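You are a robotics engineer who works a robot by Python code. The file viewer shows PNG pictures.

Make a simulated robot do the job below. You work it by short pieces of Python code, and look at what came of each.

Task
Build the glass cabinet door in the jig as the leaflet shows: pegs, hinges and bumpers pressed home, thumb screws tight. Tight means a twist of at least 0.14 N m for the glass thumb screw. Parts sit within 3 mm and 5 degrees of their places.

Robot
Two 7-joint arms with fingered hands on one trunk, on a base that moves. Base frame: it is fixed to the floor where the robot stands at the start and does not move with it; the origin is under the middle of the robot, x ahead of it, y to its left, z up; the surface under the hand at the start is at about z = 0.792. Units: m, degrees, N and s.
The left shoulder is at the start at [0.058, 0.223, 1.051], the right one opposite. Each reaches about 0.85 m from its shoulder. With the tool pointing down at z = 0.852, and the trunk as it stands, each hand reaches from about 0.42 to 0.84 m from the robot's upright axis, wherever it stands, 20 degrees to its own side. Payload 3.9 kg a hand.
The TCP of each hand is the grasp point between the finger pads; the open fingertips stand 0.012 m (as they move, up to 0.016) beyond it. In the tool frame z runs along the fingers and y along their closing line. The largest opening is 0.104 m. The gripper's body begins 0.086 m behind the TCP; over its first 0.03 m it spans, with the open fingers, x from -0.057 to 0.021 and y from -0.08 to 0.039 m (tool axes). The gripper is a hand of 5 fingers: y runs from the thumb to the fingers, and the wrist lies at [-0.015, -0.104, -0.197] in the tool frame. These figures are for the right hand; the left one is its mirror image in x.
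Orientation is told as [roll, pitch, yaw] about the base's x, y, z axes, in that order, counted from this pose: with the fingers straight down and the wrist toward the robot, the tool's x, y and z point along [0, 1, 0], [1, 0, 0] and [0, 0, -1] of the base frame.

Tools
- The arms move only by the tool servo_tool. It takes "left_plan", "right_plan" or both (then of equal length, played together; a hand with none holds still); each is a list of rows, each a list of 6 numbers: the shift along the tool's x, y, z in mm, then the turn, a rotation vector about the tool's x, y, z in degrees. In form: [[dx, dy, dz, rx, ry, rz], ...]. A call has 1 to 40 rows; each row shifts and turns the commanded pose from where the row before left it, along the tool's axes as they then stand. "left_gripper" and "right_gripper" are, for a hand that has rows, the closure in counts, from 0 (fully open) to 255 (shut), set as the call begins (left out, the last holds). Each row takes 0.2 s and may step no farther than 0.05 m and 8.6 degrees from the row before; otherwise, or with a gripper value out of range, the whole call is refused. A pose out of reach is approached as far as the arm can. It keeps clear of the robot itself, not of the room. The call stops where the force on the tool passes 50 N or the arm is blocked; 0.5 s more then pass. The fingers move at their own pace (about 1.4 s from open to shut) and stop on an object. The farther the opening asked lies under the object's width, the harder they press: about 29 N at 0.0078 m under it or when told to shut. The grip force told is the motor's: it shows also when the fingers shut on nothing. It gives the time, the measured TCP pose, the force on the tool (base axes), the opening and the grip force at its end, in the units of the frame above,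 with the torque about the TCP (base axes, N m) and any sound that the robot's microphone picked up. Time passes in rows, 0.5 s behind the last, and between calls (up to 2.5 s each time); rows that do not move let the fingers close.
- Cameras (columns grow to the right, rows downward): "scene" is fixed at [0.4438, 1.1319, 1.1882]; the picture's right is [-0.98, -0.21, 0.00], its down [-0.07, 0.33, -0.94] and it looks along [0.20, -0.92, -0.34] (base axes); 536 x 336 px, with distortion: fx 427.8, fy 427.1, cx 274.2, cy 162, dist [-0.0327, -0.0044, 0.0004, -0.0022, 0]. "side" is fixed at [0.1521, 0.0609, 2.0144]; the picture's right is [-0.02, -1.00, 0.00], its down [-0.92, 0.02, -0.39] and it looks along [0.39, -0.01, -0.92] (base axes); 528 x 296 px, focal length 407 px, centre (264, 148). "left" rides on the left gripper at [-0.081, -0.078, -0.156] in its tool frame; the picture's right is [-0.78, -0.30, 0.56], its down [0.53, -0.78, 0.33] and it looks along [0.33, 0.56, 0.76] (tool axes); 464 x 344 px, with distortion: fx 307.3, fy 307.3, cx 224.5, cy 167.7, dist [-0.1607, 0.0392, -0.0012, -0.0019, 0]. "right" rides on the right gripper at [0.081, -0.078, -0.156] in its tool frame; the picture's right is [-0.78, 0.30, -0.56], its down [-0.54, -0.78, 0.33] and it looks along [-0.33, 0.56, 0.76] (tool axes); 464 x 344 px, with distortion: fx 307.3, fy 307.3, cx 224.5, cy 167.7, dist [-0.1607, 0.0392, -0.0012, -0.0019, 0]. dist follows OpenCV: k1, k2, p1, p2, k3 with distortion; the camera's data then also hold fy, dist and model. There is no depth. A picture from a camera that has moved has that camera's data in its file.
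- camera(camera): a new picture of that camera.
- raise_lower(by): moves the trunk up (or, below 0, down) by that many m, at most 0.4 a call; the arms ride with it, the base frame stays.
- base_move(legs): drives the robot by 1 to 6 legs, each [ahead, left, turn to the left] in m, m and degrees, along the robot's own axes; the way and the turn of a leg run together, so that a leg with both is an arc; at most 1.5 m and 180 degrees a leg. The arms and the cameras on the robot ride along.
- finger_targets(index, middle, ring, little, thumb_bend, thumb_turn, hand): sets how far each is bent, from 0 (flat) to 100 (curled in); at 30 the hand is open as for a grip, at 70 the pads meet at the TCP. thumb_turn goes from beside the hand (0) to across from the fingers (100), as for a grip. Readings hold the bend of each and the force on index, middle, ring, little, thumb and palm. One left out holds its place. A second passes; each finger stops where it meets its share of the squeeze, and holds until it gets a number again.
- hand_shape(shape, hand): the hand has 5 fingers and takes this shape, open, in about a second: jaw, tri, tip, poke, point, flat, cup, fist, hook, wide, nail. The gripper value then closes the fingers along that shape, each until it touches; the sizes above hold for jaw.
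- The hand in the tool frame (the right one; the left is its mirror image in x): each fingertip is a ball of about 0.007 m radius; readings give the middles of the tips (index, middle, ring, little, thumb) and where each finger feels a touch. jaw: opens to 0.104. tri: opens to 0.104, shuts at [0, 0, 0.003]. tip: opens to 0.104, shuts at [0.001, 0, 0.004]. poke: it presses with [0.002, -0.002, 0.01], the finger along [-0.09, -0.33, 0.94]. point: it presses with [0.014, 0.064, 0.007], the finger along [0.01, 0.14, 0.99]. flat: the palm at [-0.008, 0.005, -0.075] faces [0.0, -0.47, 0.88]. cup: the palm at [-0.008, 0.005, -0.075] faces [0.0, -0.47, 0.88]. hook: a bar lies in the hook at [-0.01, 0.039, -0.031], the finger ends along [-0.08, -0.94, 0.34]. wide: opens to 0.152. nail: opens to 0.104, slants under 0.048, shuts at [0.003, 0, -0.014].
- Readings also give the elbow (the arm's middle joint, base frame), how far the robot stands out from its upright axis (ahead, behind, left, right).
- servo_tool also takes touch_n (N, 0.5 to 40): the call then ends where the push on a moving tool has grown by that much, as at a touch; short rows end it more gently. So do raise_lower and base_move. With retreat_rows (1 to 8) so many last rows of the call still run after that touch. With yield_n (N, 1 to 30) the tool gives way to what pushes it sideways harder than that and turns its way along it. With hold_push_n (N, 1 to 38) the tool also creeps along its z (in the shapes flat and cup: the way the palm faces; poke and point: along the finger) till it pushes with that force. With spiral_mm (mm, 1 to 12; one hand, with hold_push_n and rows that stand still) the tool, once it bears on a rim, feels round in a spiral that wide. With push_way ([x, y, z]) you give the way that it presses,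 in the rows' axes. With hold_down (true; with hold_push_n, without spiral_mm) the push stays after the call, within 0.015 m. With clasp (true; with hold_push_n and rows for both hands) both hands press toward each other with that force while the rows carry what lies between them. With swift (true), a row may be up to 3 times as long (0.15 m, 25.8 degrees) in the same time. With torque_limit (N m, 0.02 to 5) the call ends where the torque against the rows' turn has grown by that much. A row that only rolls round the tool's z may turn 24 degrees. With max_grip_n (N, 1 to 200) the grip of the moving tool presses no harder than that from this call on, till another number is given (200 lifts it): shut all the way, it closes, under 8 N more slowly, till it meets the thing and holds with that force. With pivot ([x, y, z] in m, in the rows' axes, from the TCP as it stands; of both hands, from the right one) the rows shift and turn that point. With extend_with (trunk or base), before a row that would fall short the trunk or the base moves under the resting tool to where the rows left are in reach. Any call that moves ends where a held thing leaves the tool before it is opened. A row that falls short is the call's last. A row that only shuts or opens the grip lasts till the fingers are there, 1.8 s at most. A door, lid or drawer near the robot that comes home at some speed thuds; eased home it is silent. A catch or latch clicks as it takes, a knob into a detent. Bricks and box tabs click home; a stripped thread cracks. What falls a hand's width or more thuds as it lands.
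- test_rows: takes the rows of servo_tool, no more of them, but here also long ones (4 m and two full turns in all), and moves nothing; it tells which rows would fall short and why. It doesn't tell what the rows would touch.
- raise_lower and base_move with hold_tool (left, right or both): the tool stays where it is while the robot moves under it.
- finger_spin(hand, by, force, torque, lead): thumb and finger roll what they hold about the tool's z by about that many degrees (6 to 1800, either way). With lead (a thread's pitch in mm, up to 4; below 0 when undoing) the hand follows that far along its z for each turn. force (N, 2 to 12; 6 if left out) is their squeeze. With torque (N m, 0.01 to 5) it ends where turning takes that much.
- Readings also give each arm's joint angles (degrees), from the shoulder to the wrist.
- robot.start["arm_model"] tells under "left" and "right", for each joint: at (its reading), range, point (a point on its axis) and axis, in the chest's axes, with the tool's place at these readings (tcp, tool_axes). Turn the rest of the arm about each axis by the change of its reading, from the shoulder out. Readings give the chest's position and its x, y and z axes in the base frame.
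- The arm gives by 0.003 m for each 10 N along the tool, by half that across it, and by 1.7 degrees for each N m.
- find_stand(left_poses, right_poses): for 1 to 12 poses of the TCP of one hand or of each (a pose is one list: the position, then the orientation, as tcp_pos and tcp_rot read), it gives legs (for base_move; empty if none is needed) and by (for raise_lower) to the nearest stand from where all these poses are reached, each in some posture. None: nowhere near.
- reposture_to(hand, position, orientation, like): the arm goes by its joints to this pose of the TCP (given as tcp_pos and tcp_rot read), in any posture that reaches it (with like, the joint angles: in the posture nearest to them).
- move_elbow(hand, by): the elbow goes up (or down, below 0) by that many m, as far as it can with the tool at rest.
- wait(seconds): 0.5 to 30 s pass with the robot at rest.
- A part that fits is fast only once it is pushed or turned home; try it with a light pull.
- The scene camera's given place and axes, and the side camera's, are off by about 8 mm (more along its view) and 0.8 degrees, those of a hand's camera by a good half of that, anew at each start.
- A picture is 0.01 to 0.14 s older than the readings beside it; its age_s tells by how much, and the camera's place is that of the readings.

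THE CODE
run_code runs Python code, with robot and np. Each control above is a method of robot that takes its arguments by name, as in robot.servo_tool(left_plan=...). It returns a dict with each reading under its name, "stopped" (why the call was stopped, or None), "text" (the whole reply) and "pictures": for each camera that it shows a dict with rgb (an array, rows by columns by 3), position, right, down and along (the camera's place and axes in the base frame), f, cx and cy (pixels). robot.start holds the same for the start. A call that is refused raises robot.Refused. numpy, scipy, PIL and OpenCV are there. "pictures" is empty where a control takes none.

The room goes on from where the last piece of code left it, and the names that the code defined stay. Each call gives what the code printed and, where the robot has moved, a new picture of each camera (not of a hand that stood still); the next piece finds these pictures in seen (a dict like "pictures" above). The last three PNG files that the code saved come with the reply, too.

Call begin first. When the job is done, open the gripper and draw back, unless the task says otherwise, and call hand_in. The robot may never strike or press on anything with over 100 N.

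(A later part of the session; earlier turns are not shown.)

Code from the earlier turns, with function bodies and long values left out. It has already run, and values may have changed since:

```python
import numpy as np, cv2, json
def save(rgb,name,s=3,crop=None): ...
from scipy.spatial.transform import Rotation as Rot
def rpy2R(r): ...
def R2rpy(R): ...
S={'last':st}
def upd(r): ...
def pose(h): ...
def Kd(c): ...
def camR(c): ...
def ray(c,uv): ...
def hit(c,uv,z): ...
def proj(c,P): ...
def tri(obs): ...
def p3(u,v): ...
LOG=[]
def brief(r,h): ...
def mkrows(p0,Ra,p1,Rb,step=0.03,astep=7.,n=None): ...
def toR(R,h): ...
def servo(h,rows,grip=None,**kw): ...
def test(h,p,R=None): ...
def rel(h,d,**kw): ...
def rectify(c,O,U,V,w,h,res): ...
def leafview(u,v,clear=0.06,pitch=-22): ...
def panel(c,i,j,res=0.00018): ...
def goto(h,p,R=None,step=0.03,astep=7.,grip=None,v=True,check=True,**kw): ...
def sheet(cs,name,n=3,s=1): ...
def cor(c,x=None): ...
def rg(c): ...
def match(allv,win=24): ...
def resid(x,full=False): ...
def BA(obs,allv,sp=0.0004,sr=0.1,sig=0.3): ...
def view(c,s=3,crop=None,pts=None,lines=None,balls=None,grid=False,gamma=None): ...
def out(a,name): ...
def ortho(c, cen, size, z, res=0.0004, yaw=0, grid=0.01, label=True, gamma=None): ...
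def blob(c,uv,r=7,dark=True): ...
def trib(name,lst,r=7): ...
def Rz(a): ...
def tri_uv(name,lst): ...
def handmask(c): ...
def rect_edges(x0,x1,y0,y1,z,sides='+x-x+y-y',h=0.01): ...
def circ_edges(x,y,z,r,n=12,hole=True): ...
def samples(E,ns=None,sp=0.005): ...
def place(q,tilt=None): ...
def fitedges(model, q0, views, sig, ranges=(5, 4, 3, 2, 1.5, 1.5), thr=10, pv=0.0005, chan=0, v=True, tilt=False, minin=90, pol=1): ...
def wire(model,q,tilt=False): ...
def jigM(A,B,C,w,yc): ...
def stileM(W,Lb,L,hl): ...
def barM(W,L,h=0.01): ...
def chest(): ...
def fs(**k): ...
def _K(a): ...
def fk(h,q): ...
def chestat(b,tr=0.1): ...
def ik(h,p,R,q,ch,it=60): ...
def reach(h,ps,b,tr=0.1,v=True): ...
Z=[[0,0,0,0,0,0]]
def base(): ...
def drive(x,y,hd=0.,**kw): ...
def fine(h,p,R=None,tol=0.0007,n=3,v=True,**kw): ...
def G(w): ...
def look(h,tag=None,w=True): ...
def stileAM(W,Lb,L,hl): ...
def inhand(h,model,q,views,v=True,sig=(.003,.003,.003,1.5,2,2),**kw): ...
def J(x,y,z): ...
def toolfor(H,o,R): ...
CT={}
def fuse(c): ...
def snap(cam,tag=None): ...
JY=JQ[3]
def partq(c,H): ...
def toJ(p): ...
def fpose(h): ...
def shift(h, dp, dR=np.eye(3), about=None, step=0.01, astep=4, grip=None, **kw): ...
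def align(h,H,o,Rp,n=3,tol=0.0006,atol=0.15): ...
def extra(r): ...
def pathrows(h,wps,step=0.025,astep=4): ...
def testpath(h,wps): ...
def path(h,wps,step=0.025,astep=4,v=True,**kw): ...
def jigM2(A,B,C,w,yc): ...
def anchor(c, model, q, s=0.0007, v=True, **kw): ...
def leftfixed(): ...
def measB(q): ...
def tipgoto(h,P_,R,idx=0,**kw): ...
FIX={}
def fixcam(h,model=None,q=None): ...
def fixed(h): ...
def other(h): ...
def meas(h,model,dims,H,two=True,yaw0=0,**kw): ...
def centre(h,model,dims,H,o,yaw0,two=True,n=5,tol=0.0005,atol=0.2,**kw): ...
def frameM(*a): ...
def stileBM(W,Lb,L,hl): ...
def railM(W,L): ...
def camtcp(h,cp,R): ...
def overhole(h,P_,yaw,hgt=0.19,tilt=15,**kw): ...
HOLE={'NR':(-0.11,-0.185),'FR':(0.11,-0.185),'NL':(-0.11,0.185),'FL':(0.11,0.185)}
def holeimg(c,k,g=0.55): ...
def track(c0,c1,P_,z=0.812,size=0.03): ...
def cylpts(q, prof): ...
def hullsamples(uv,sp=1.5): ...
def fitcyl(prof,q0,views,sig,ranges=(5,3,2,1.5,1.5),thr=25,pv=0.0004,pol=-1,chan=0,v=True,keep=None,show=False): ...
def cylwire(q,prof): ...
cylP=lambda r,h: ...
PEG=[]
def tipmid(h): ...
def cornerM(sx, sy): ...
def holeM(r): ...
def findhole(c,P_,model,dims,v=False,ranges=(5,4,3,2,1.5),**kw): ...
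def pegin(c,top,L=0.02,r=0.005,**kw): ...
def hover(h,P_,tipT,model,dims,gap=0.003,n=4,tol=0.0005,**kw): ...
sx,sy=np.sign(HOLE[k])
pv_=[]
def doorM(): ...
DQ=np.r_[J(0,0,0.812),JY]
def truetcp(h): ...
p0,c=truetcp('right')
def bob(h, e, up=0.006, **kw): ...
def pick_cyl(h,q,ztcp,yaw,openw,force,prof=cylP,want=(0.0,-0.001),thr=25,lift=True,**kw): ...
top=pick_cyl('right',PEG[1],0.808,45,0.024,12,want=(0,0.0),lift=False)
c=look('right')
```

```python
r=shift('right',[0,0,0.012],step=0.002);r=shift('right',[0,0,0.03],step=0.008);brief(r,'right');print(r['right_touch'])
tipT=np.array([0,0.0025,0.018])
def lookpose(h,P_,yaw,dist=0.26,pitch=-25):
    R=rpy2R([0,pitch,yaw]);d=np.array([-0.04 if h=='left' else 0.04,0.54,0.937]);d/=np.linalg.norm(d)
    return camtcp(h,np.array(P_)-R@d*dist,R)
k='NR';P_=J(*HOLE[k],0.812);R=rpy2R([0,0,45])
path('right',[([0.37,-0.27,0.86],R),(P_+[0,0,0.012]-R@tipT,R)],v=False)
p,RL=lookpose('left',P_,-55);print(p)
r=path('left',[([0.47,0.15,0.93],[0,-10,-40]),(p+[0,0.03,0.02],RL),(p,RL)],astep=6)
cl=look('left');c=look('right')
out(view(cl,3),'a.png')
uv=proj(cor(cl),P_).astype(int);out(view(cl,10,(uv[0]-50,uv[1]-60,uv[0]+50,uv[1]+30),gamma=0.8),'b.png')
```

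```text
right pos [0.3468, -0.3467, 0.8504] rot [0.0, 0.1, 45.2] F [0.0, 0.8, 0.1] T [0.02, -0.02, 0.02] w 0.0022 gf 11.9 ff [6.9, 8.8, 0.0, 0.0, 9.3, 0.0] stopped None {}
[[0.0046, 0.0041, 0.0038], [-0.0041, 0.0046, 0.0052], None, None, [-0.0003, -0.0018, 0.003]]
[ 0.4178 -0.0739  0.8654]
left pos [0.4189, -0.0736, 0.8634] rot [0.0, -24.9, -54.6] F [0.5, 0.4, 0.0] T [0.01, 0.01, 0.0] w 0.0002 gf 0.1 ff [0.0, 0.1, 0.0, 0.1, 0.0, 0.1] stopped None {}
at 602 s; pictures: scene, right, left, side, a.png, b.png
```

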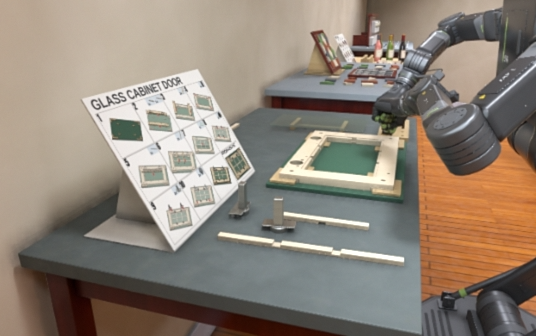

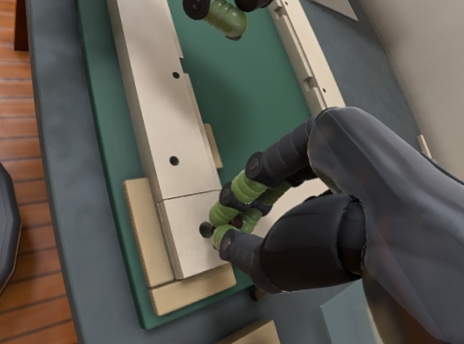

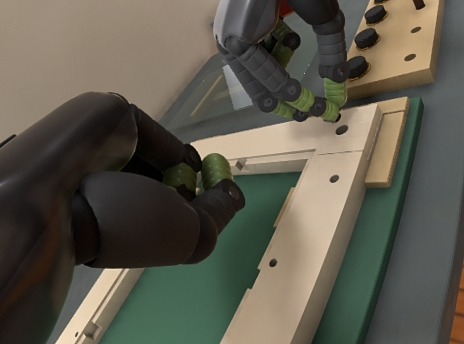

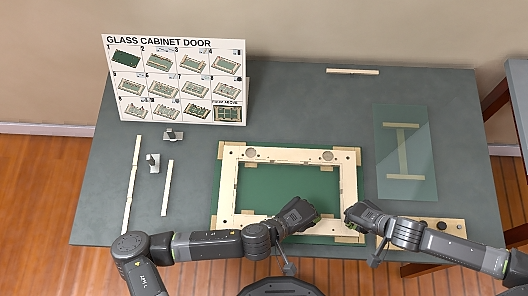

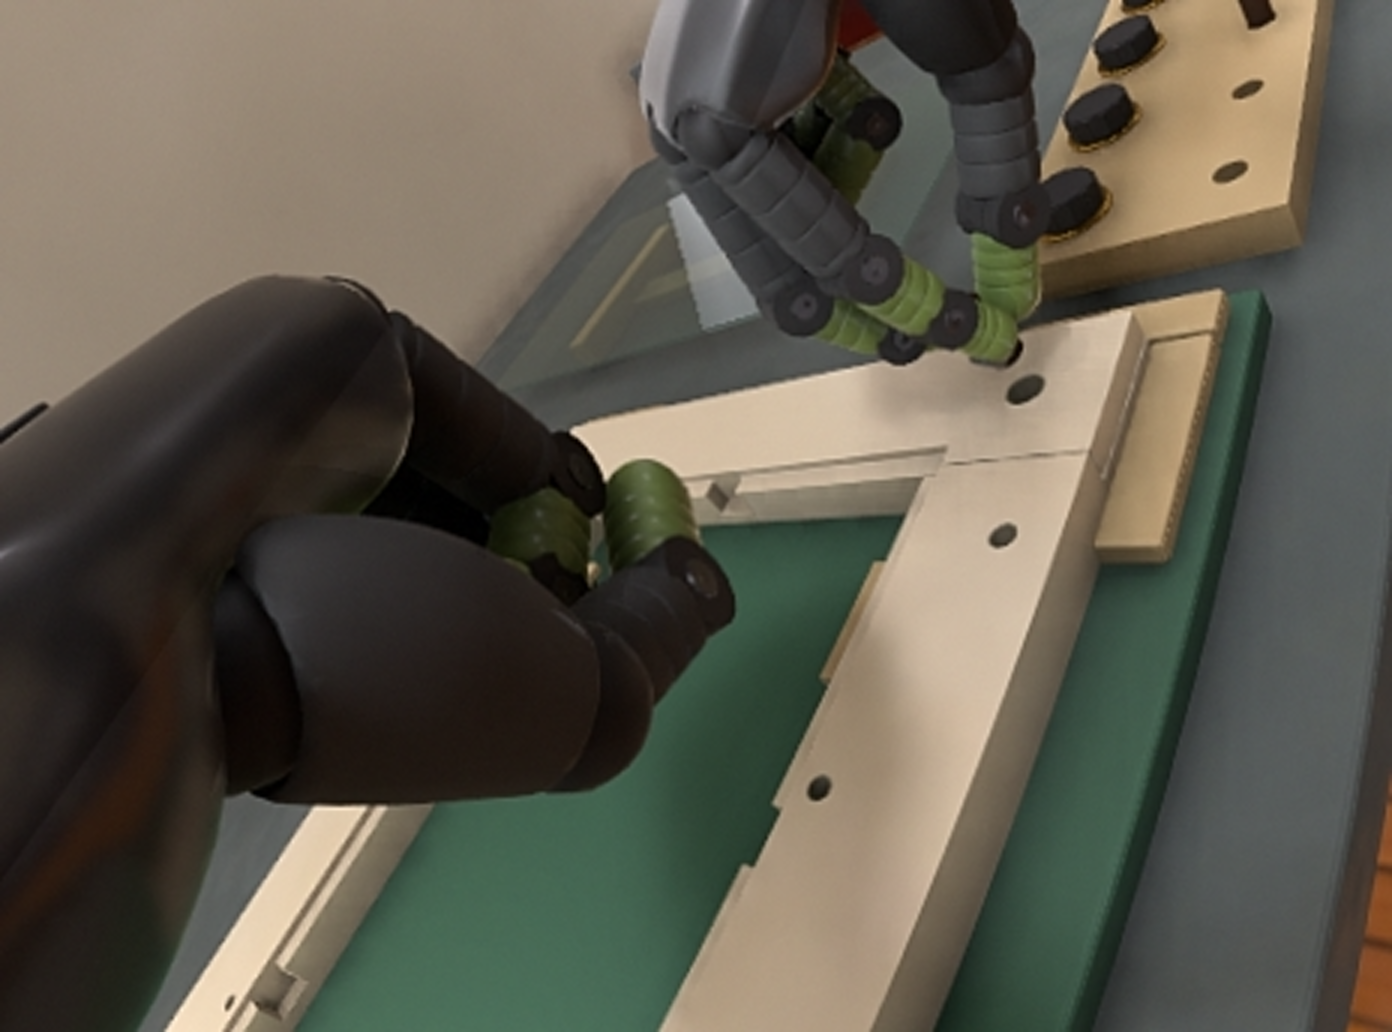

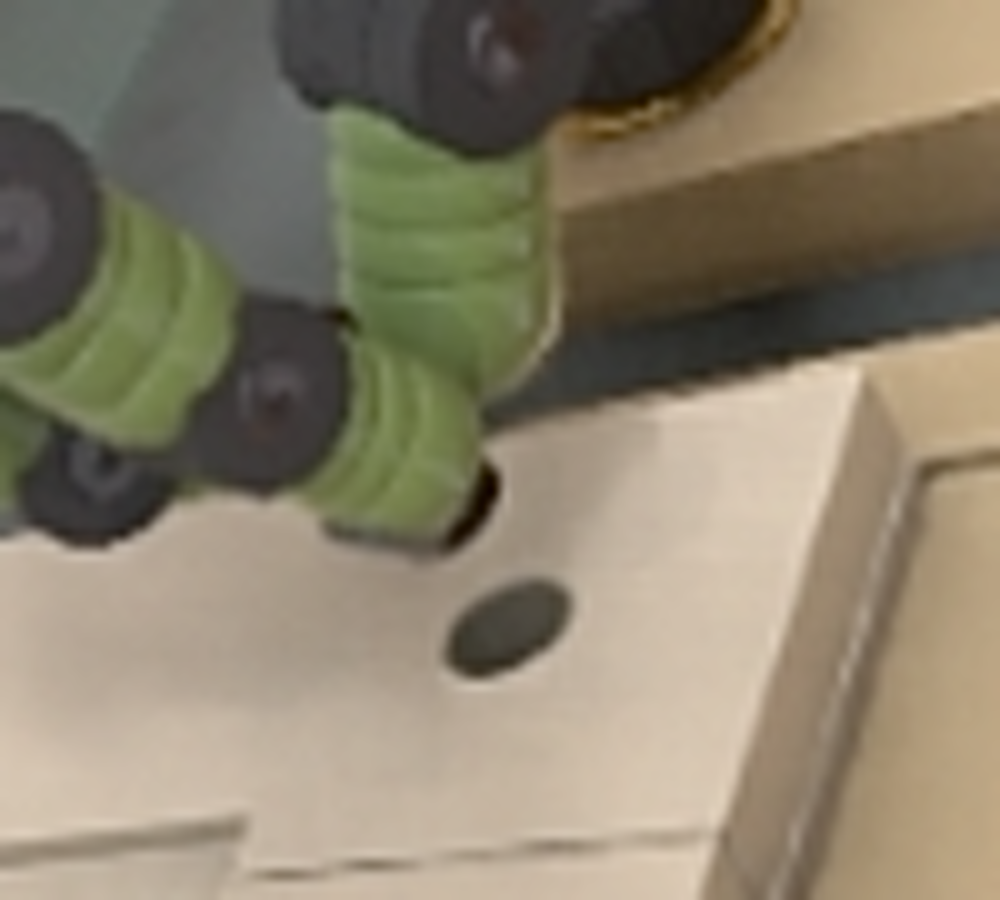

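```python
goto('left',[0.45,0.05,0.92],[0,-35,-55],v=False)
PI=np.array([0.50,-0.16,0.97])
goto('right',PI+[0,0,0.012],[0,0,45],v=False)
p,RL=lookpose('left',PI,-60,0.24,-58);print(p)
goto('left',p,RL)
ims=[];IV=[]
for yw in(45,0,90):
    if goto('right',PI+[0,0,0.012],[0,0,yw],v=False) is None: continue
    c=look('right');cl=snap('left');IV.append((c,cl))
    uv=proj(cor(cl),c['tp']+c['tR']@[0,0,0.008]).astype(int)
    ims.append(view(cl,8,(uv[0]-35,uv[1]-40,uv[0]+35,uv[1]+30),gamma=0.7,lines=cylwire(np.r_[c['tp']+c['tR']@[0,0.0025,-0.002],0,0,0.005,0.02],cylP),balls=[(c['tp']+c['tR']@t,0.007) for t in c['tips'][[0,1,4]]]))
out(np.hstack(ims),'a.png')
```

```text
[ 0.5345 -0.0462  0.9672]
left pos [0.5329, -0.046, 0.9691] rot [0.0, -57.8, -59.7] F [-0.5, 0.1, -0.7] T [-0.01, 0.01, 0.0] w 0.0002 gf 0.0 ff [0.0, 0.0, 0.0, 0.0, 0.0, 0.1] stopped None {}
at 616 s; pictures: scene, right, left, side, a.png
```

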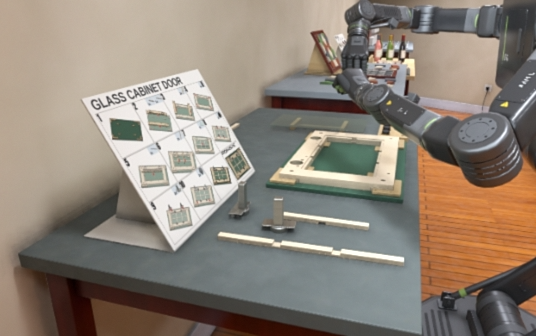

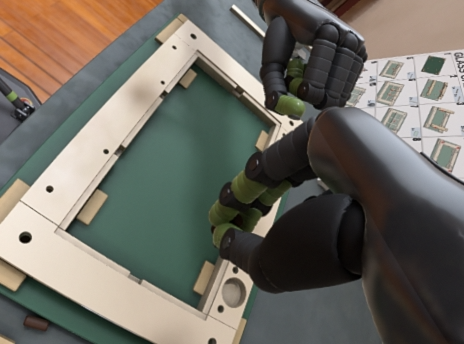

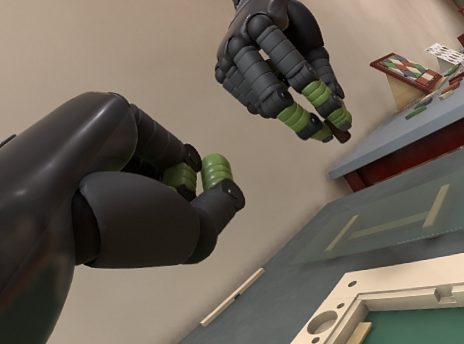

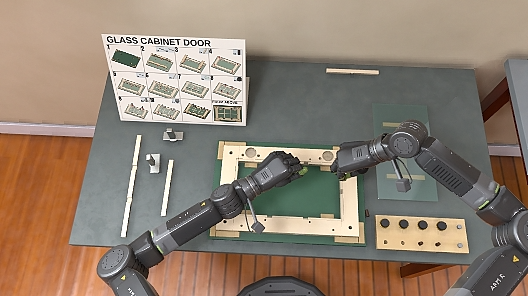

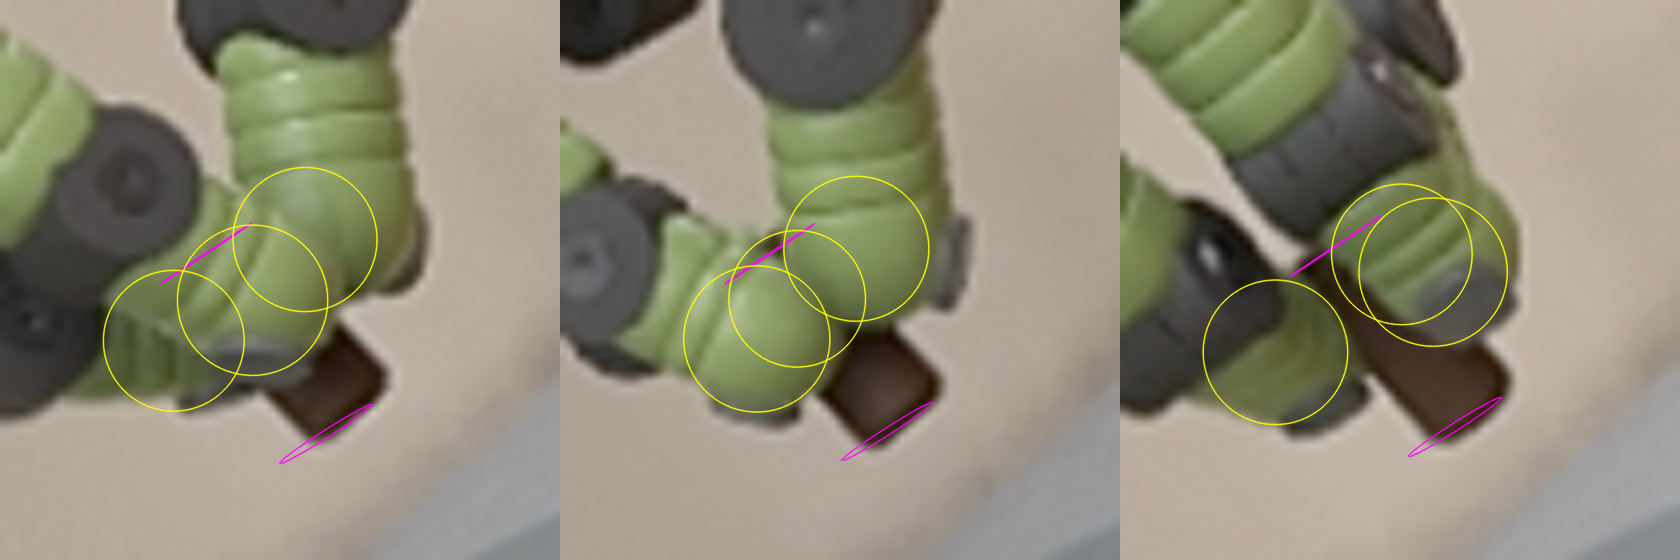

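```python
pegP=lambda r,h:[(0,r-0.0012),(-0.0012,r),(-h+0.0012,r),(-h,r-0.0012)]
FLIP=np.diag([1,-1,-1.])   # frame F: tool frame with z up
def toolcam(cl,c):
    d=cor(cl);Q=FLIP@c['tR'].T;e=dict(d);e['position']=Q@(d['position']-c['tp'])
    for a in('right','down','along'): e[a]=Q@np.array(d[a])
    e['corrected']=True;e['id']=len(LOG);e['cam']='virt';LOG.append(e);return e['id']
def fit_inhand(IV,prof,dims,top0,sig=(.003,.003,.002,12,12),chan=1,thr=40,keep=None,**kw):
    ids=[toolcam(cl,c) for c,cl in IV]
    q=fitcyl(prof,np.r_[FLIP@top0,0,0,dims],ids,list(sig)+[0]*len(dims),chan=chan,thr=thr,ranges=(5,4,3,2,1.5,1.5),pv=0.0005,keep=keep,**kw)
    ax=FLIP@Rot.from_euler('xy',q[3:5],degrees=True).apply([0,0,-1]);top=FLIP@q[:3]
    ims=[]
    for i in ids:
        uv=proj(LOG[i],q[:3]+[0,0,-0.01]).astype(int);ims.append(view(LOG[i],8,(uv[0]-35,uv[1]-40,uv[0]+35,uv[1]+30),gamma=0.7,lines=cylwire(q,prof)))
    return top,ax,np.hstack(ims)
topT,axT,im=fit_inhand(IV,pegP,[0.0049,0.02],np.array([0,0.003,-0.002]));out(im,'a.png')
tipT=topT+axT*0.02;print(topT,axT,tipT)
```

```text
cyl [ 0.0003 -0.0028  0.0014  9.9032 -1.4955  0.0049  0.02  ] [22, 24, 22]
[ 0.0003  0.0028 -0.0014] [ 0.0257 -0.172   0.9848] [ 0.0008 -0.0006  0.0183]
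at 616 s; pictures: a.png
```

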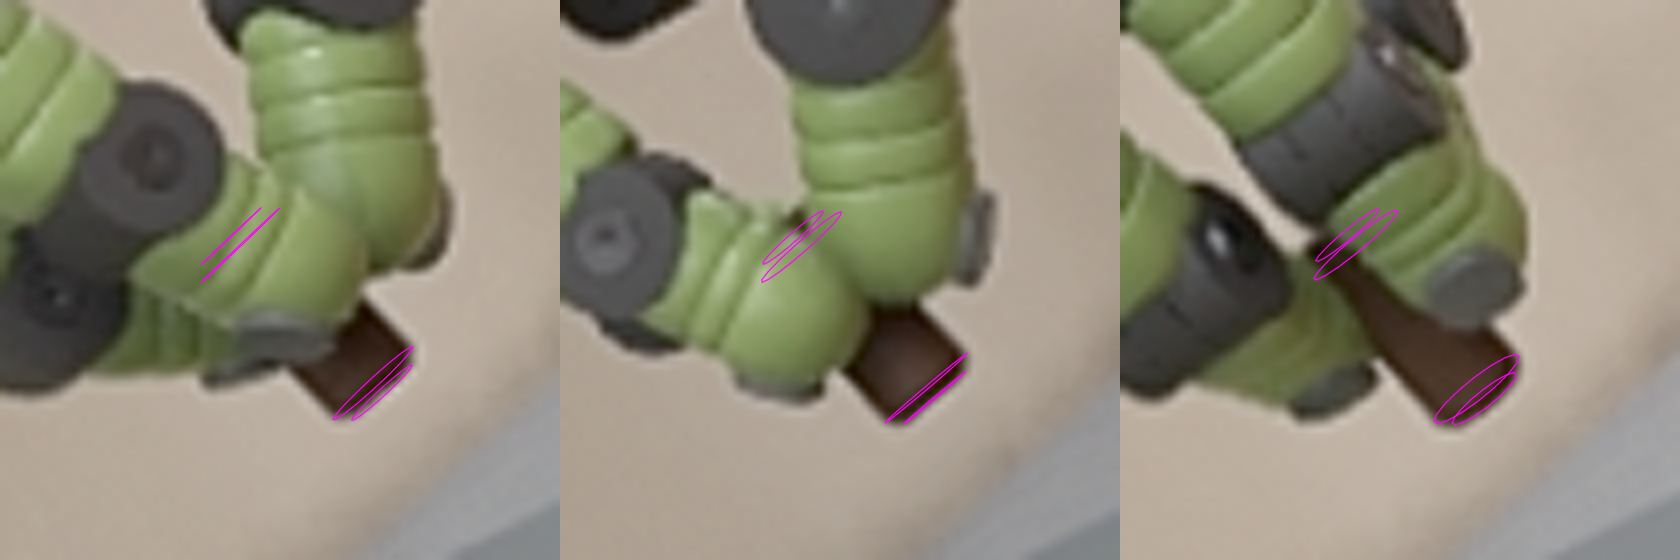

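```python
def upright(axT,yaw):
    R=rpy2R([0,0,yaw]);a=R@axT;b=np.array([0,0,-1.]);v=np.cross(a,b);s=np.linalg.norm(v)
    return Rot.from_rotvec(v/s*np.arctan2(s,a@b)).as_matrix()@R if s>1e-9 else R
goto('left',[0.46,0.03,0.93],[0,-40,-55],v=False)
k='NR';P_=J(*HOLE[k],0.812);R=upright(axT,35);print(R2rpy(R))
path('right',[(P_+[0.03,0,0.08],R),(P_+[0,0,0.012]-R@tipT,R)],v=False)
p,RL=lookpose('left',P_,-55,0.28,-36);print(p)
goto('left',p,RL)
def dooranchor(c,model=None,v=False):
    q=fitedges(model or doorM,np.r_[DQ,0,0],[c['id']],[.0015,.0015,.0008,.1,.1,.1],tilt=True,pv=1e-6,v=v,ranges=(4,3,2,1.5))
    o,R=place(q,q[4:6]);Q=Rz(DQ[3])@R.T;T=lambda p:DQ[:3]+Q@(p-o)
    d=T(c['tp'])-c['tp']
    c['position']=T(c['position']);c['tp']=T(c['tp']);c['tR']=Q@c['tR']
    for a in('right','down','along'): c[a]=Q@np.array(c[a])
    return d
cl=look('left');print(dooranchor(cl));FIX['left']=(cl['position'].copy(),cl['right'],cl['down'],cl['along'])
def state(h,P_,tipT,model,dims,**kw):
    c=look(h);dooranchor(c);q=findhole(c,P_,model,dims,ranges=(2,1.5),**kw);tip=c['tp']+c['tR']@tipT
    print('  tip-hole',((tip-q[:3])*1000).round(1),'hole',(toJ(q[:3])*1000).round(1),'F',S['last'][h+'_mean force']);return c,q[:3],tip
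def side(cl,c,topT,axT,prof,dims,P_,s=10):
    top=c['tp']+c['tR']@topT;a=-(c['tR']@axT);q=np.r_[top,-np.degrees(np.arcsin(a[1])),np.degrees(np.arctan2(a[0],a[2])),dims]
    uv=proj(cor(cl),P_).astype(int);cr=(uv[0]-30,uv[1]-35,uv[0]+30,uv[1]+15)
    return np.hstack([view(cl,s,cr,gamma=0.7),view(cl,s,cr,gamma=0.7,lines=cylwire(q,prof)+wire(holeM,np.r_[P_,0,0.0053]))])
for i in range(5):
    c,hp,tip=state('right',P_,tipT,cornerM,[sx,sy]);e=hp+[0,0,0.002]-tip
    if np.abs(e[:2]).max()<0.0005 and abs(e[2])<0.001 or i==4: break
    bob('right',e*(1 if i==0 else 0.8))
out(side(fixed('left'),c,topT,axT,pegP,[0.0049,0.02],hp),'a.png')
```

```text
[-1.4955 -9.9032 35.1296]
[ 0.403  -0.0514  0.8561]
left pos [0.403, -0.0463, 0.8533] rot [-0.4, -35.8, -54.9] F [-0.6, 0.0, 0.2] T [0.0, -0.04, 0.01] w 0.0002 gf 0.0 ff [0.1, 0.0, 0.2, 0.0, 0.0, 0.0] stopped None {}
  !! off by 5.9 mm 0.4 deg {}
[ 0.0002 -0.0009  0.001 ]
  tip-hole [-1.4  0.3 12.9] hole [-110.  -184.9  812. ] F [-0.01, 0.09, -0.23]
  tip-hole [-0.6 -0.7  1.9] hole [-110.  -184.8  812. ] F [0.46, 0.17, 0.1]
  tip-hole [0.4 0.7 1.8] hole [-110.  -184.8  812. ] F [0.36, -0.08, 0.25]
  tip-hole [1.1 0.  1.9] hole [-110.  -184.8  812. ] F [0.17, 0.05, -0.13]
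  tip-hole [0.8 0.2 1.2] hole [-110.  -184.8  812. ] F [-0.21, 0.18, 0.07]
at 633 s; pictures: scene, right, left, side, a.png
```

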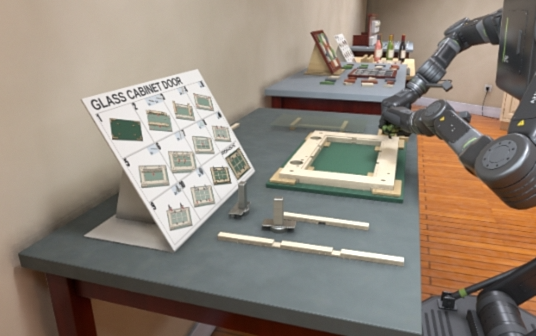

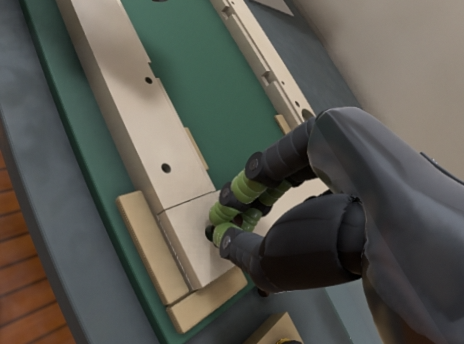

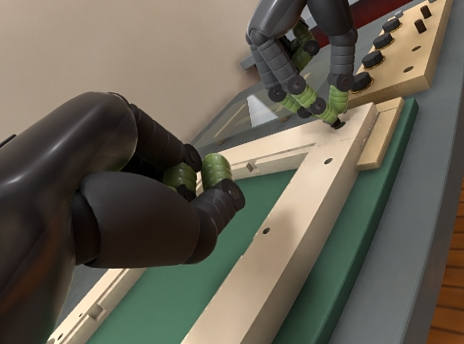

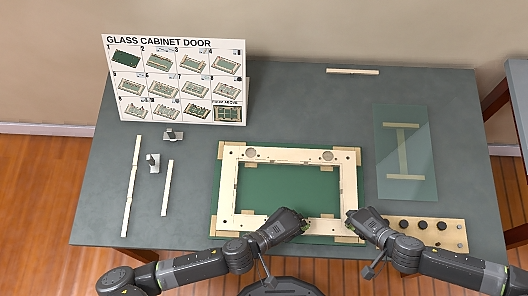

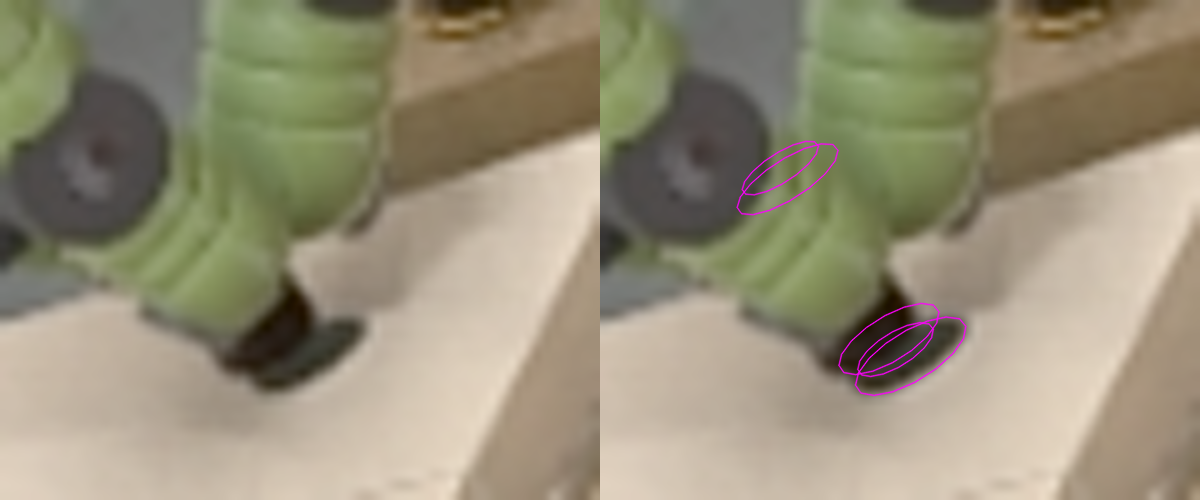

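```python
shift('right',[0,0,0.012],step=0.006)
IV=[]
for yw in(90,0,35):
    R=upright(axT,yw)
    if goto('right',P_+[0,0,0.013]-R@tipT,R,v=False) is None: continue
    c=look('right');d=dooranchor(c);print(yw,'anchor shift in tool axes',(c['tR'].T@d*1000).round(1));IV.append((c,fixed('left')))
t2,a2,im=fit_inhand(IV,pegP,[0.0049,0.02],topT,sig=(.003,.003,.002,12,12));print(t2,a2,t2+a2*0.02,tipT);out(im,'a.png')
# hand-eye check on all right and left pictures of the frame
for h in('right','left'):
    for c in LOG[150:]:
        if c['cam']==h and 'tp_read' in c and c['id']%3==0 and c['tp'][2]<0.96 and abs(toJ(c['tp'])[1])<0.25:
            cc=dict(c);cc['tp']=c['tp_read'];cc['tR']=c['tR_read'];cc['position']=cc['tp']+cc['tR']@CT[h][0];cc['right'],cc['down'],cc['along']=(cc['tR']@CT[h][1]).T
            cc['id']=len(LOG);cc['cam']=h;cc.pop('tp_read');LOG.append(cc);d=dooranchor(cc);print(h,c['id'],R2rpy(c['tR']).round(0),(cc['tR'].T@d*1000).round(1),(d*1000).round(1))
```

```text
90 anchor shift in tool axes [ 1.7 -1.2 -0.6]
NOT MOVED right [ 0.3929 -0.1949  0.8431] [-1.5 -9.9  0.1] right hand would fall short: row 10, 11, 12 (row 10: joint 4 at its end (1 is at the shoulder); short by 0.001 m and 7.0 degrees; the last pose is in reach with the trunk moved by 0.05 m; with extend_with the robot looks for a place from which the rows are in reach)
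right fingertips at the last pose, as now bent (base frame): [[0.398, -0.188, 0.84], [0.399, -0.205, 0.842], [0.377, -0.219, 0.908], [0.375, -0.231, 0.913], [0.387, -0.195, 0.841]]
35 anchor shift in tool axes [-0.4 -0.3 -1. ]
cyl [ 0.0001 -0.0025  0.0013  3.2202  0.8157  0.0049  0.02  ] [12, 14]
[ 0.0001  0.0025 -0.0013] [-0.0142 -0.0562  0.9983] [-0.0002  0.0014  0.0187] [ 0.0008 -0.0006  0.0183]
right 156 [15. -0. 40.] [ 1.7 -1.   0.4] [-1.9  0.7  0. ]
right 159 [15. -0. 40.] [ 1.7 -1.   0.5] [-1.9  0.7 -0. ]
right 162 [15. -0. 40.] [ 1.7 -1.1  0.5] [-1.9  0.7 -0. ]
right 165 [15. -0. 40.] [ 1.  -0.3  0.3] [-0.9  0.7 -0. ]
right 177 [15. -0. 40.] [ 0.4  0.2 -0.2] [-0.1  0.4  0.3]
right 189 [-0. -0. 45.] [-0.1  0.7  0.2] [ 0.5  0.5 -0.2]
right 192 [-0. -0. 45.] [-1.1 -0.7  0.5] [ 0.2 -1.3 -0.5]
right 195 [ 0. -0. 45.] [ 1.  -0.5  0.2] [-1.1  0.4 -0.2]
right 198 [ 0. -0. 45.] [ 0.3  0.2 -1. ] [-0.1  0.4  1. ]
right 201 [ 0. -0. 45.] [ 0.8 -0.7 -0.2] [-1.1  0.1  0.2]
right 204 [ 0. -0. 45.] [ 0.2 -0.6 -0.6] [-0.6 -0.2  0.6]
right 207 [ 0. -0. 45.] [-0.6 -0.1 -0.4] [ 0.4 -0.5  0.4]
right 210 [ 0. -0. 45.] [-0.7  0.5 -0.9] [ 0.9 -0.2  0.9]
right 213 [ 0. -0. 45.] [-0.8  0.5 -0.9] [ 0.9 -0.2  0.9]
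right 216 [-0. -0. 45.] [ 0.4 -1.7 -0.4] [-1.5 -0.9  0.4]
right 219 [ 0. -0. 45.] [ 0.7 -0.5 -0.8] [-0.9  0.1  0.8]
right 222 [ 0. -0. 45.] [-1.3 -1.4 -1.1] [-0.1 -1.9  1.1]
right 225 [ 0. -0. 45.] [-0.4 -1.1 -1. ] [-0.5 -1.1  1. ]
right 246 [ -2. -10.  35.] [-0.3 -0.3 -0.6] [-0.2 -0.4  0.5]
right 249 [ -2. -10.  35.] [ 0.2  1.1 -0.9] [0.6 0.7 1.1]
right 252 [ -1. -10.  90.] [ 1.5 -1.1 -0.6] [-1.5 -1.2  0.3]
left 150 [ -0.   0. -70.] [-1.4  1.4  0.5] [-0.9 -1.8 -0.5]
left 153 [-15.   0. -80.] [-1.4  1.6  0.3] [-1.2 -1.8  0.1]
left 168 [  0.   0. -70.] [ 0.3  1.3 -0. ] [ 0.7 -1.1  0. ]
left 171 [  0.   0. -70.] [ 0.4  1.2 -0.2] [ 0.7 -1.   0.2]
left 174 [  0.   0. -70.] [ 0.2  1.2 -0.2] [ 0.6 -1.1  0.2]
left 234 [ -0. -25. -55.] [-0.2  1.1 -1.1] [ 0.1 -0.6  1.4]
left 255 [ -0. -36. -55.] [-0.1  1.9  0.2] [ 0.9 -1.4  1. ]
at 639 s; pictures: scene, right, side, a.png
```

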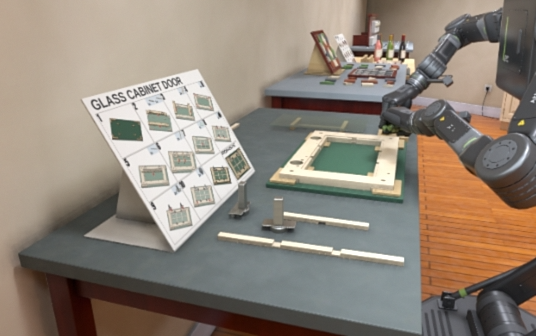

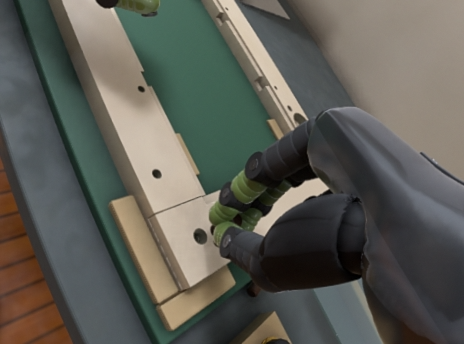

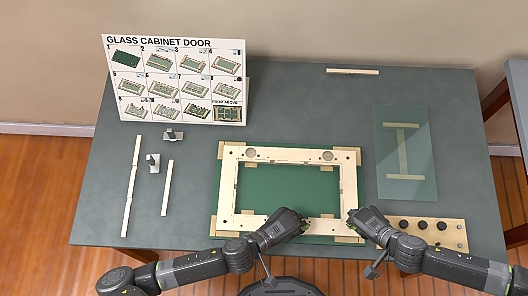

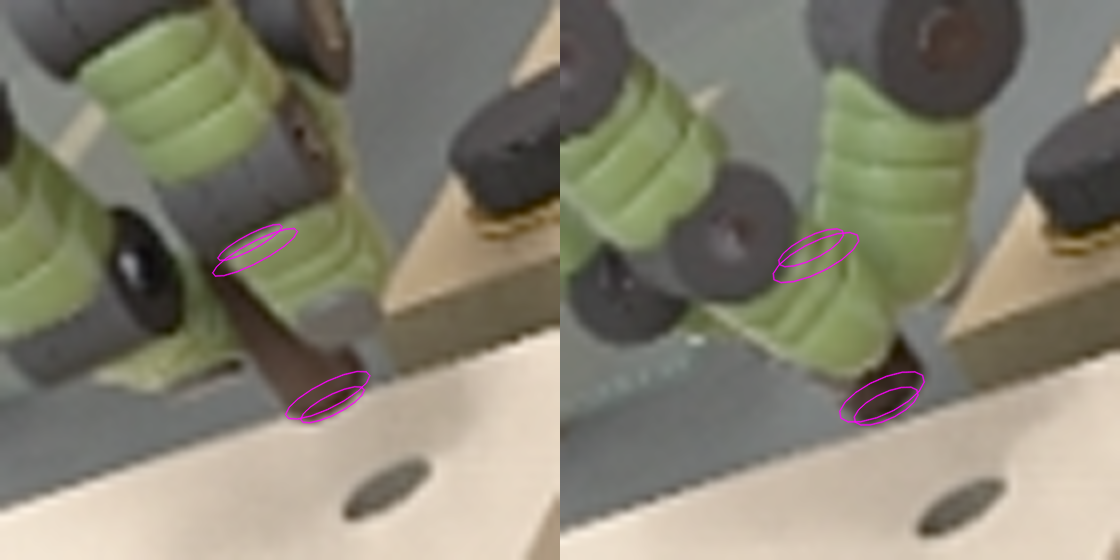

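```python
tipT=t2+a2*0.02;axT=(axT*2+a2)/np.linalg.norm(axT*2+a2);topT=tipT-axT*0.02
R=upright(axT,35);goto('right',P_+[0,0,0.010]-R@tipT,R,v=False)
def hover2(h,P_,tipT,model,dims,gap=0.0015,n=6,tol=0.0005,**kw):
    for i in range(n+1):
        c,hp,tip=state(h,P_,tipT,model,dims,**kw);e=hp+[0,0,gap]-tip
        if np.linalg.norm(e[:2])<tol*(1+0.1*i) and abs(e[2])<0.001 or i==n: return c,hp,tip
        bob(h,e*(1 if i==0 else 0.7),up=0.005)
c,hp,tip=hover2('right',P_,tipT,cornerM,[sx,sy])
out(side(fixed('left'),c,topT,axT,pegP,[0.0049,0.02],hp),'a.png')
```

```text
tip-hole [-0.6 -0.1 12.8] hole [-110.  -184.9  812. ] F [0.04, -0.27, -0.12]
  tip-hole [-0.4 -0.5  0.4] hole [-110.  -184.9  812. ] F [0.19, -0.12, -0.34]
  tip-hole [ 0.6 -0.6  0.6] hole [-110.  -184.6  812. ] F [-0.12, 0.05, 0.38]
  tip-hole [-0.5  0.3  1.7] hole [-109.9 -184.8  812. ] F [-0.17, -0.18, 0.48]
at 645 s; pictures: scene, right, side, a.png
```

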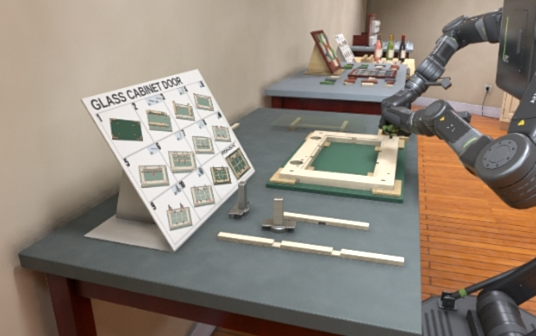

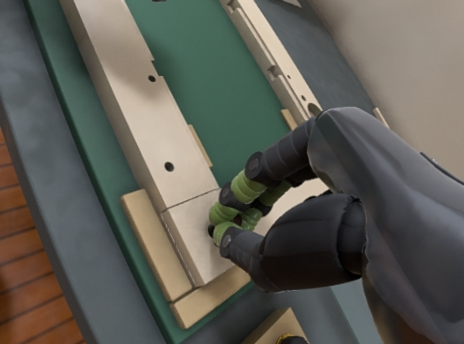

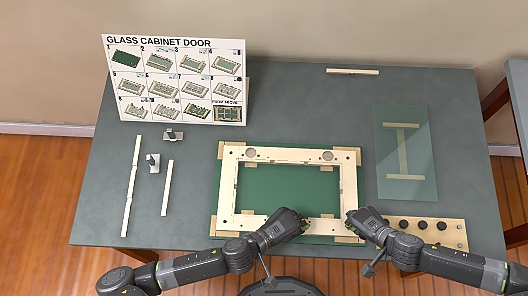

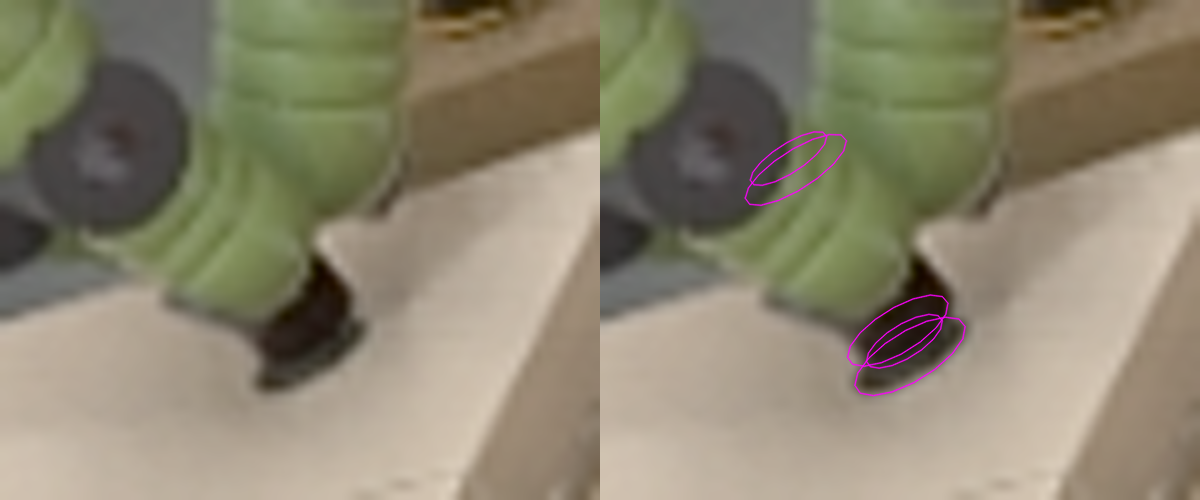

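```python
def creep(h,P_,tipT,model,dims,depth,fmax=2.0,step=0.0015,n=8,**kw):
    for i in range(n):
        r=shift(h,[0,0,-step],step=step/2)
        if r['stopped']: print('STOPPED',r['stopped'])
        c,hp,tip=state(h,P_,tipT,model,dims,**kw)
        if r['stopped'] or S['last'][h+'_mean force'][2]>fmax or tip[2]-hp[2]<-depth: break
    return c,hp,tip
c,hp,tip=creep('right',P_,tipT,cornerM,[sx,sy],0.005)
brief(S['last'],'right')
out(side(fixed('left'),c,topT,axT,pegP,[0.0049,0.02],hp),'a.png')
```

```text
tip-hole [-1.1 -0.1  0.4] hole [-110.  -184.7  812. ] F [-0.08, 0.16, 0.21]
  tip-hole [-0.3  0.1 -1. ] hole [-109.9 -184.8  812. ] F [0.71, -0.2, 1.14]
  tip-hole [-0.3  0.3 -2.7] hole [-110.1 -184.9  812. ] F [0.45, 0.01, 0.08]
  tip-hole [-0.4  0.7 -4.4] hole [-110.  -184.9  812. ] F [1.01, 0.12, 0.42]
  tip-hole [-0.3  0.8 -5.7] hole [-110.1 -184.8  812. ] F [1.15, -0.2, 1.04]
right pos [0.3914, -0.195, 0.8236] rot [-0.7, -7.7, 34.8] F [1.6, -0.5, 1.2] T [0.0, -0.04, -0.03] w 0.0018 gf 11.6 ff [10.7, 14.2, 0.1, 0.0, 8.6, 0.0] stopped None {}
at 651 s; pictures: scene, right, side, a.png
```

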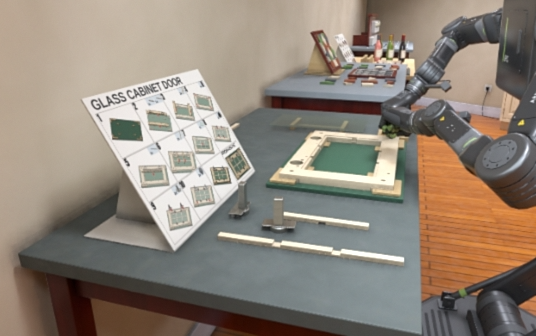

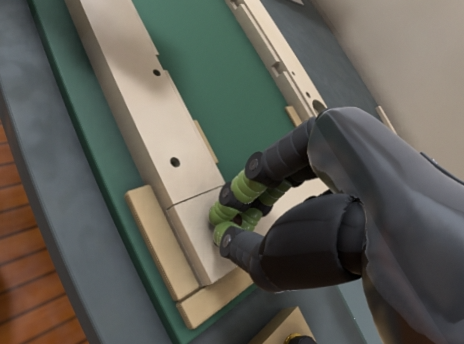

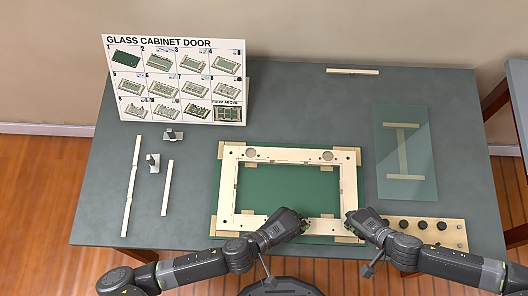

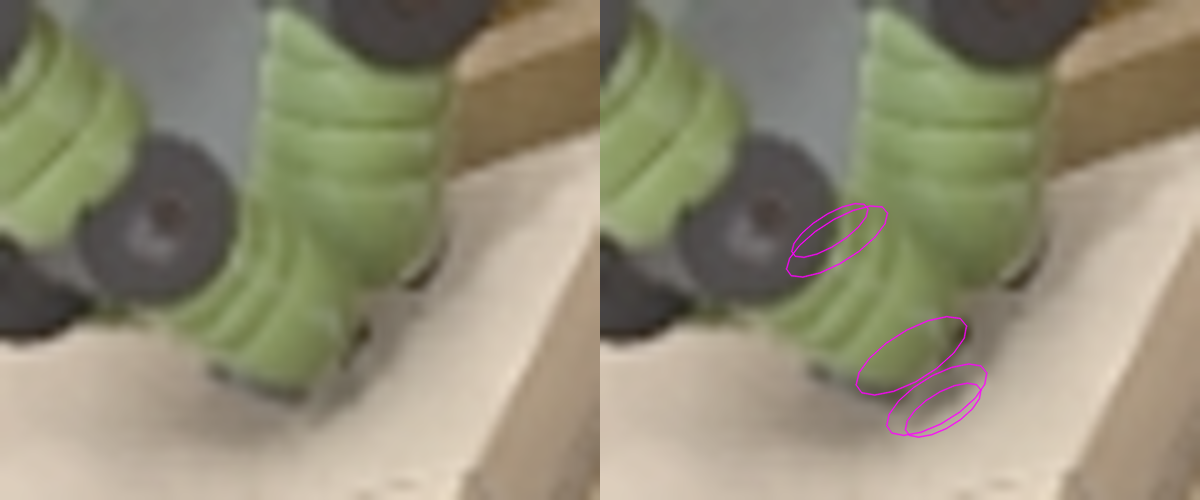

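```python
shift('right',[0,0,-0.0012],step=0.001)
servo('right',Z*2,G(0.022));shift('right',[0,0,0.035],step=0.006)
cl=fixed('left');uv=proj(cor(cl),hp).astype(int);cr=(uv[0]-30,uv[1]-35,uv[0]+30,uv[1]+15)
a=view(cl,10,cr,gamma=0.7)
r=upd(robot.hand_shape(shape='poke',hand='right'));servo('right',Z*3);print(S['last']['right_fingertips'])
c=look('right');dooranchor(c)
q=fitcyl(cylP,np.r_[hp+[0,0,0.011],0,0,0.0049,0.011],[c['id'],cl['id']],[.001,.001,.003,0,0,0,.003],chan=1);print(q[2]-0.812)
out(np.hstack([a,view(fixed('left'),10,cr,gamma=0.7,lines=cylwire(q,cylP))]),'a.png')
```

```text
[[0.0019, 0.0005, 0.0026], [-0.008, -0.0023, -0.0475], [-0.0252, -0.0069, -0.0556], [-0.0371, -0.0082, -0.0619], [0.0053, -0.0031, -0.0415]]
cyl [ 0.3949 -0.1942  0.8222  0.      0.      0.0049  0.0102] [37, 28]
0.010151403054351027
at 657 s; pictures: scene, right, side, a.png
```

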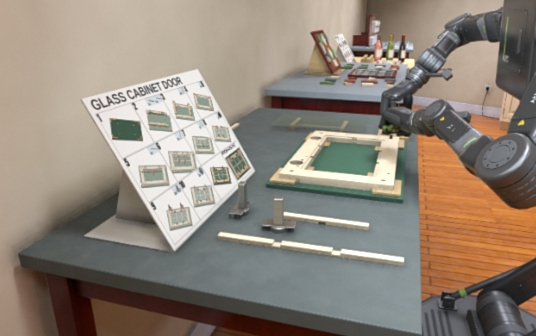

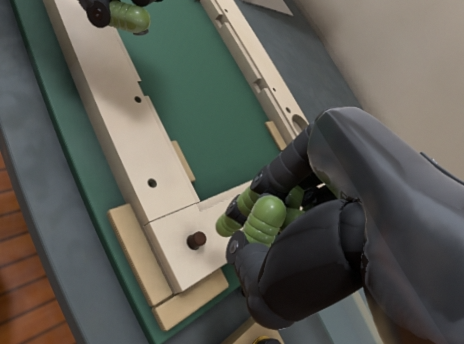

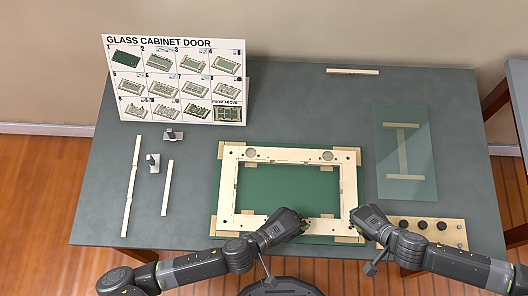

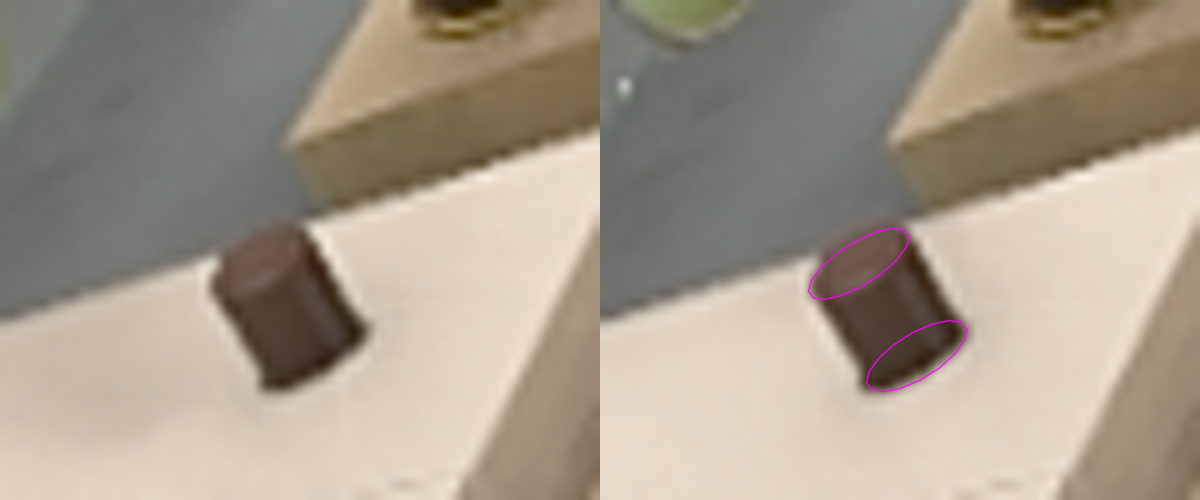

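```python
def pokedir(h): 
    a=np.array([-0.09 if h=='right' else 0.09,-0.33,0.94]);return a/np.linalg.norm(a)
def pokeover(h,P_,yaw,gap=0.003,n=3):
    R=upright(pokedir(h),yaw);t=np.mean([upd(robot.wait(seconds=0.5))[h+'_fingertips'][0] for i in range(2)],0)
    if goto(h,P_+[0,0,0.007+gap+0.008]-R@t,R,v=False) is None: return None
    for i in range(n+1):
        c=look(h);dooranchor(c);e=P_+[0,0,0.007+gap]-(c['tp']+c['tR']@t)
        if (np.linalg.norm(e[:2])<0.0009 and abs(e[2])<0.0015) or i==n: print('  finger off',(e*1000).round(1));return t
        bob(h,e*(1 if i==0 else 0.7),up=0.004)
def press(h,fmax,travel,step=0.0015,zref=0.812):
    z0=pose(h)[0][2]
    for i in range(int(travel/step)):
        r=shift(h,[0,0,-step],step=step/2)
        r=upd(robot.wait(seconds=0.5));p,R=pose(h);t=p+R@np.array(r[h+'_fingertips'][0]);F=r[h+'_mean force']
        print('  ball bottom %.1f'%((t[2]-0.007-zref)*1000),(toJ(t)[:2]*1000).round(1),'F',F,'ff',r[h+'_finger forces'][0],extra(r))
        if F[2]>fmax: break
t=pokeover('right',hp+[0,0,0.011],35)
press('right',26,0.03)
out(view(fixed('left'),10,(cr[0]-20,cr[1]-30,cr[2]+20,cr[3]),gamma=0.7),'a.png')
```

```text
finger off [-0.5 -0.  -1.2]
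  ball bottom 14.2 [-110.1 -183.5] F [-0.01, -0.23, -0.02] ff 0.1 {}
  ball bottom 11.4 [-109.9 -184.3] F [-0.04, -0.59, -0.07] ff 0.0 {}
  ball bottom 9.7 [-109.5 -183.8] F [0.08, -0.26, 0.97] ff 0.9 {}
  ball bottom 9.7 [-109.5 -183.8] F [-0.12, -0.16, 1.04] ff 0.8 {}
  ball bottom 8.1 [-110.1 -182.6] F [0.19, 0.3, 2.51] ff 2.4 {}
  ball bottom 7.2 [-108.7 -183.6] F [-0.42, 0.04, 3.65] ff 3.6 {}
  ball bottom 6.7 [-109.2 -183.5] F [1.43, 0.22, 5.68] ff 5.4 {}
  ball bottom 6.6 [-111.  -183.9] F [3.57, 1.22, 8.31] ff 12.6 {}
  ball bottom 5.9 [-111.4 -184.4] F [5.3, 3.28, 9.8] ff 14.9 {}
  ball bottom 6.1 [-111.  -184.5] F [5.15, 3.3, 13.23] ff 16.9 {}
  ball bottom 5.5 [-110.4 -182.6] F [6.32, 1.71, 15.71] ff 18.8 {}
  ball bottom 6.0 [-110.7 -184.1] F [5.95, 2.43, 17.35] ff 20.6 {}
  ball bottom 5.8 [-110.5 -184.1] F [5.19, 2.71, 17.72] ff 21.1 {}
  ball bottom 3.6 [-110.9 -184.2] F [5.46, 1.84, 19.51] ff 22.5 {}
  ball bottom 0.7 [-109.3 -183.1] F [6.75, 2.8, 16.72] ff 24.9 {}
  ball bottom 0.6 [-109.3 -182.9] F [6.03, 2.45, 17.87] ff 25.7 {}
  ball bottom 0.6 [-109.2 -182.9] F [6.87, 1.75, 22.38] ff 30.1 {}
  ball bottom 0.5 [-109.4 -183. ] F [7.15, 1.22, 24.75] ff 32.0 {}
  ball bottom 0.5 [-109.3 -182.8] F [5.97, 0.91, 27.0] ff 33.6 {}
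at 683 s; pictures: scene, right, side, a.png
```

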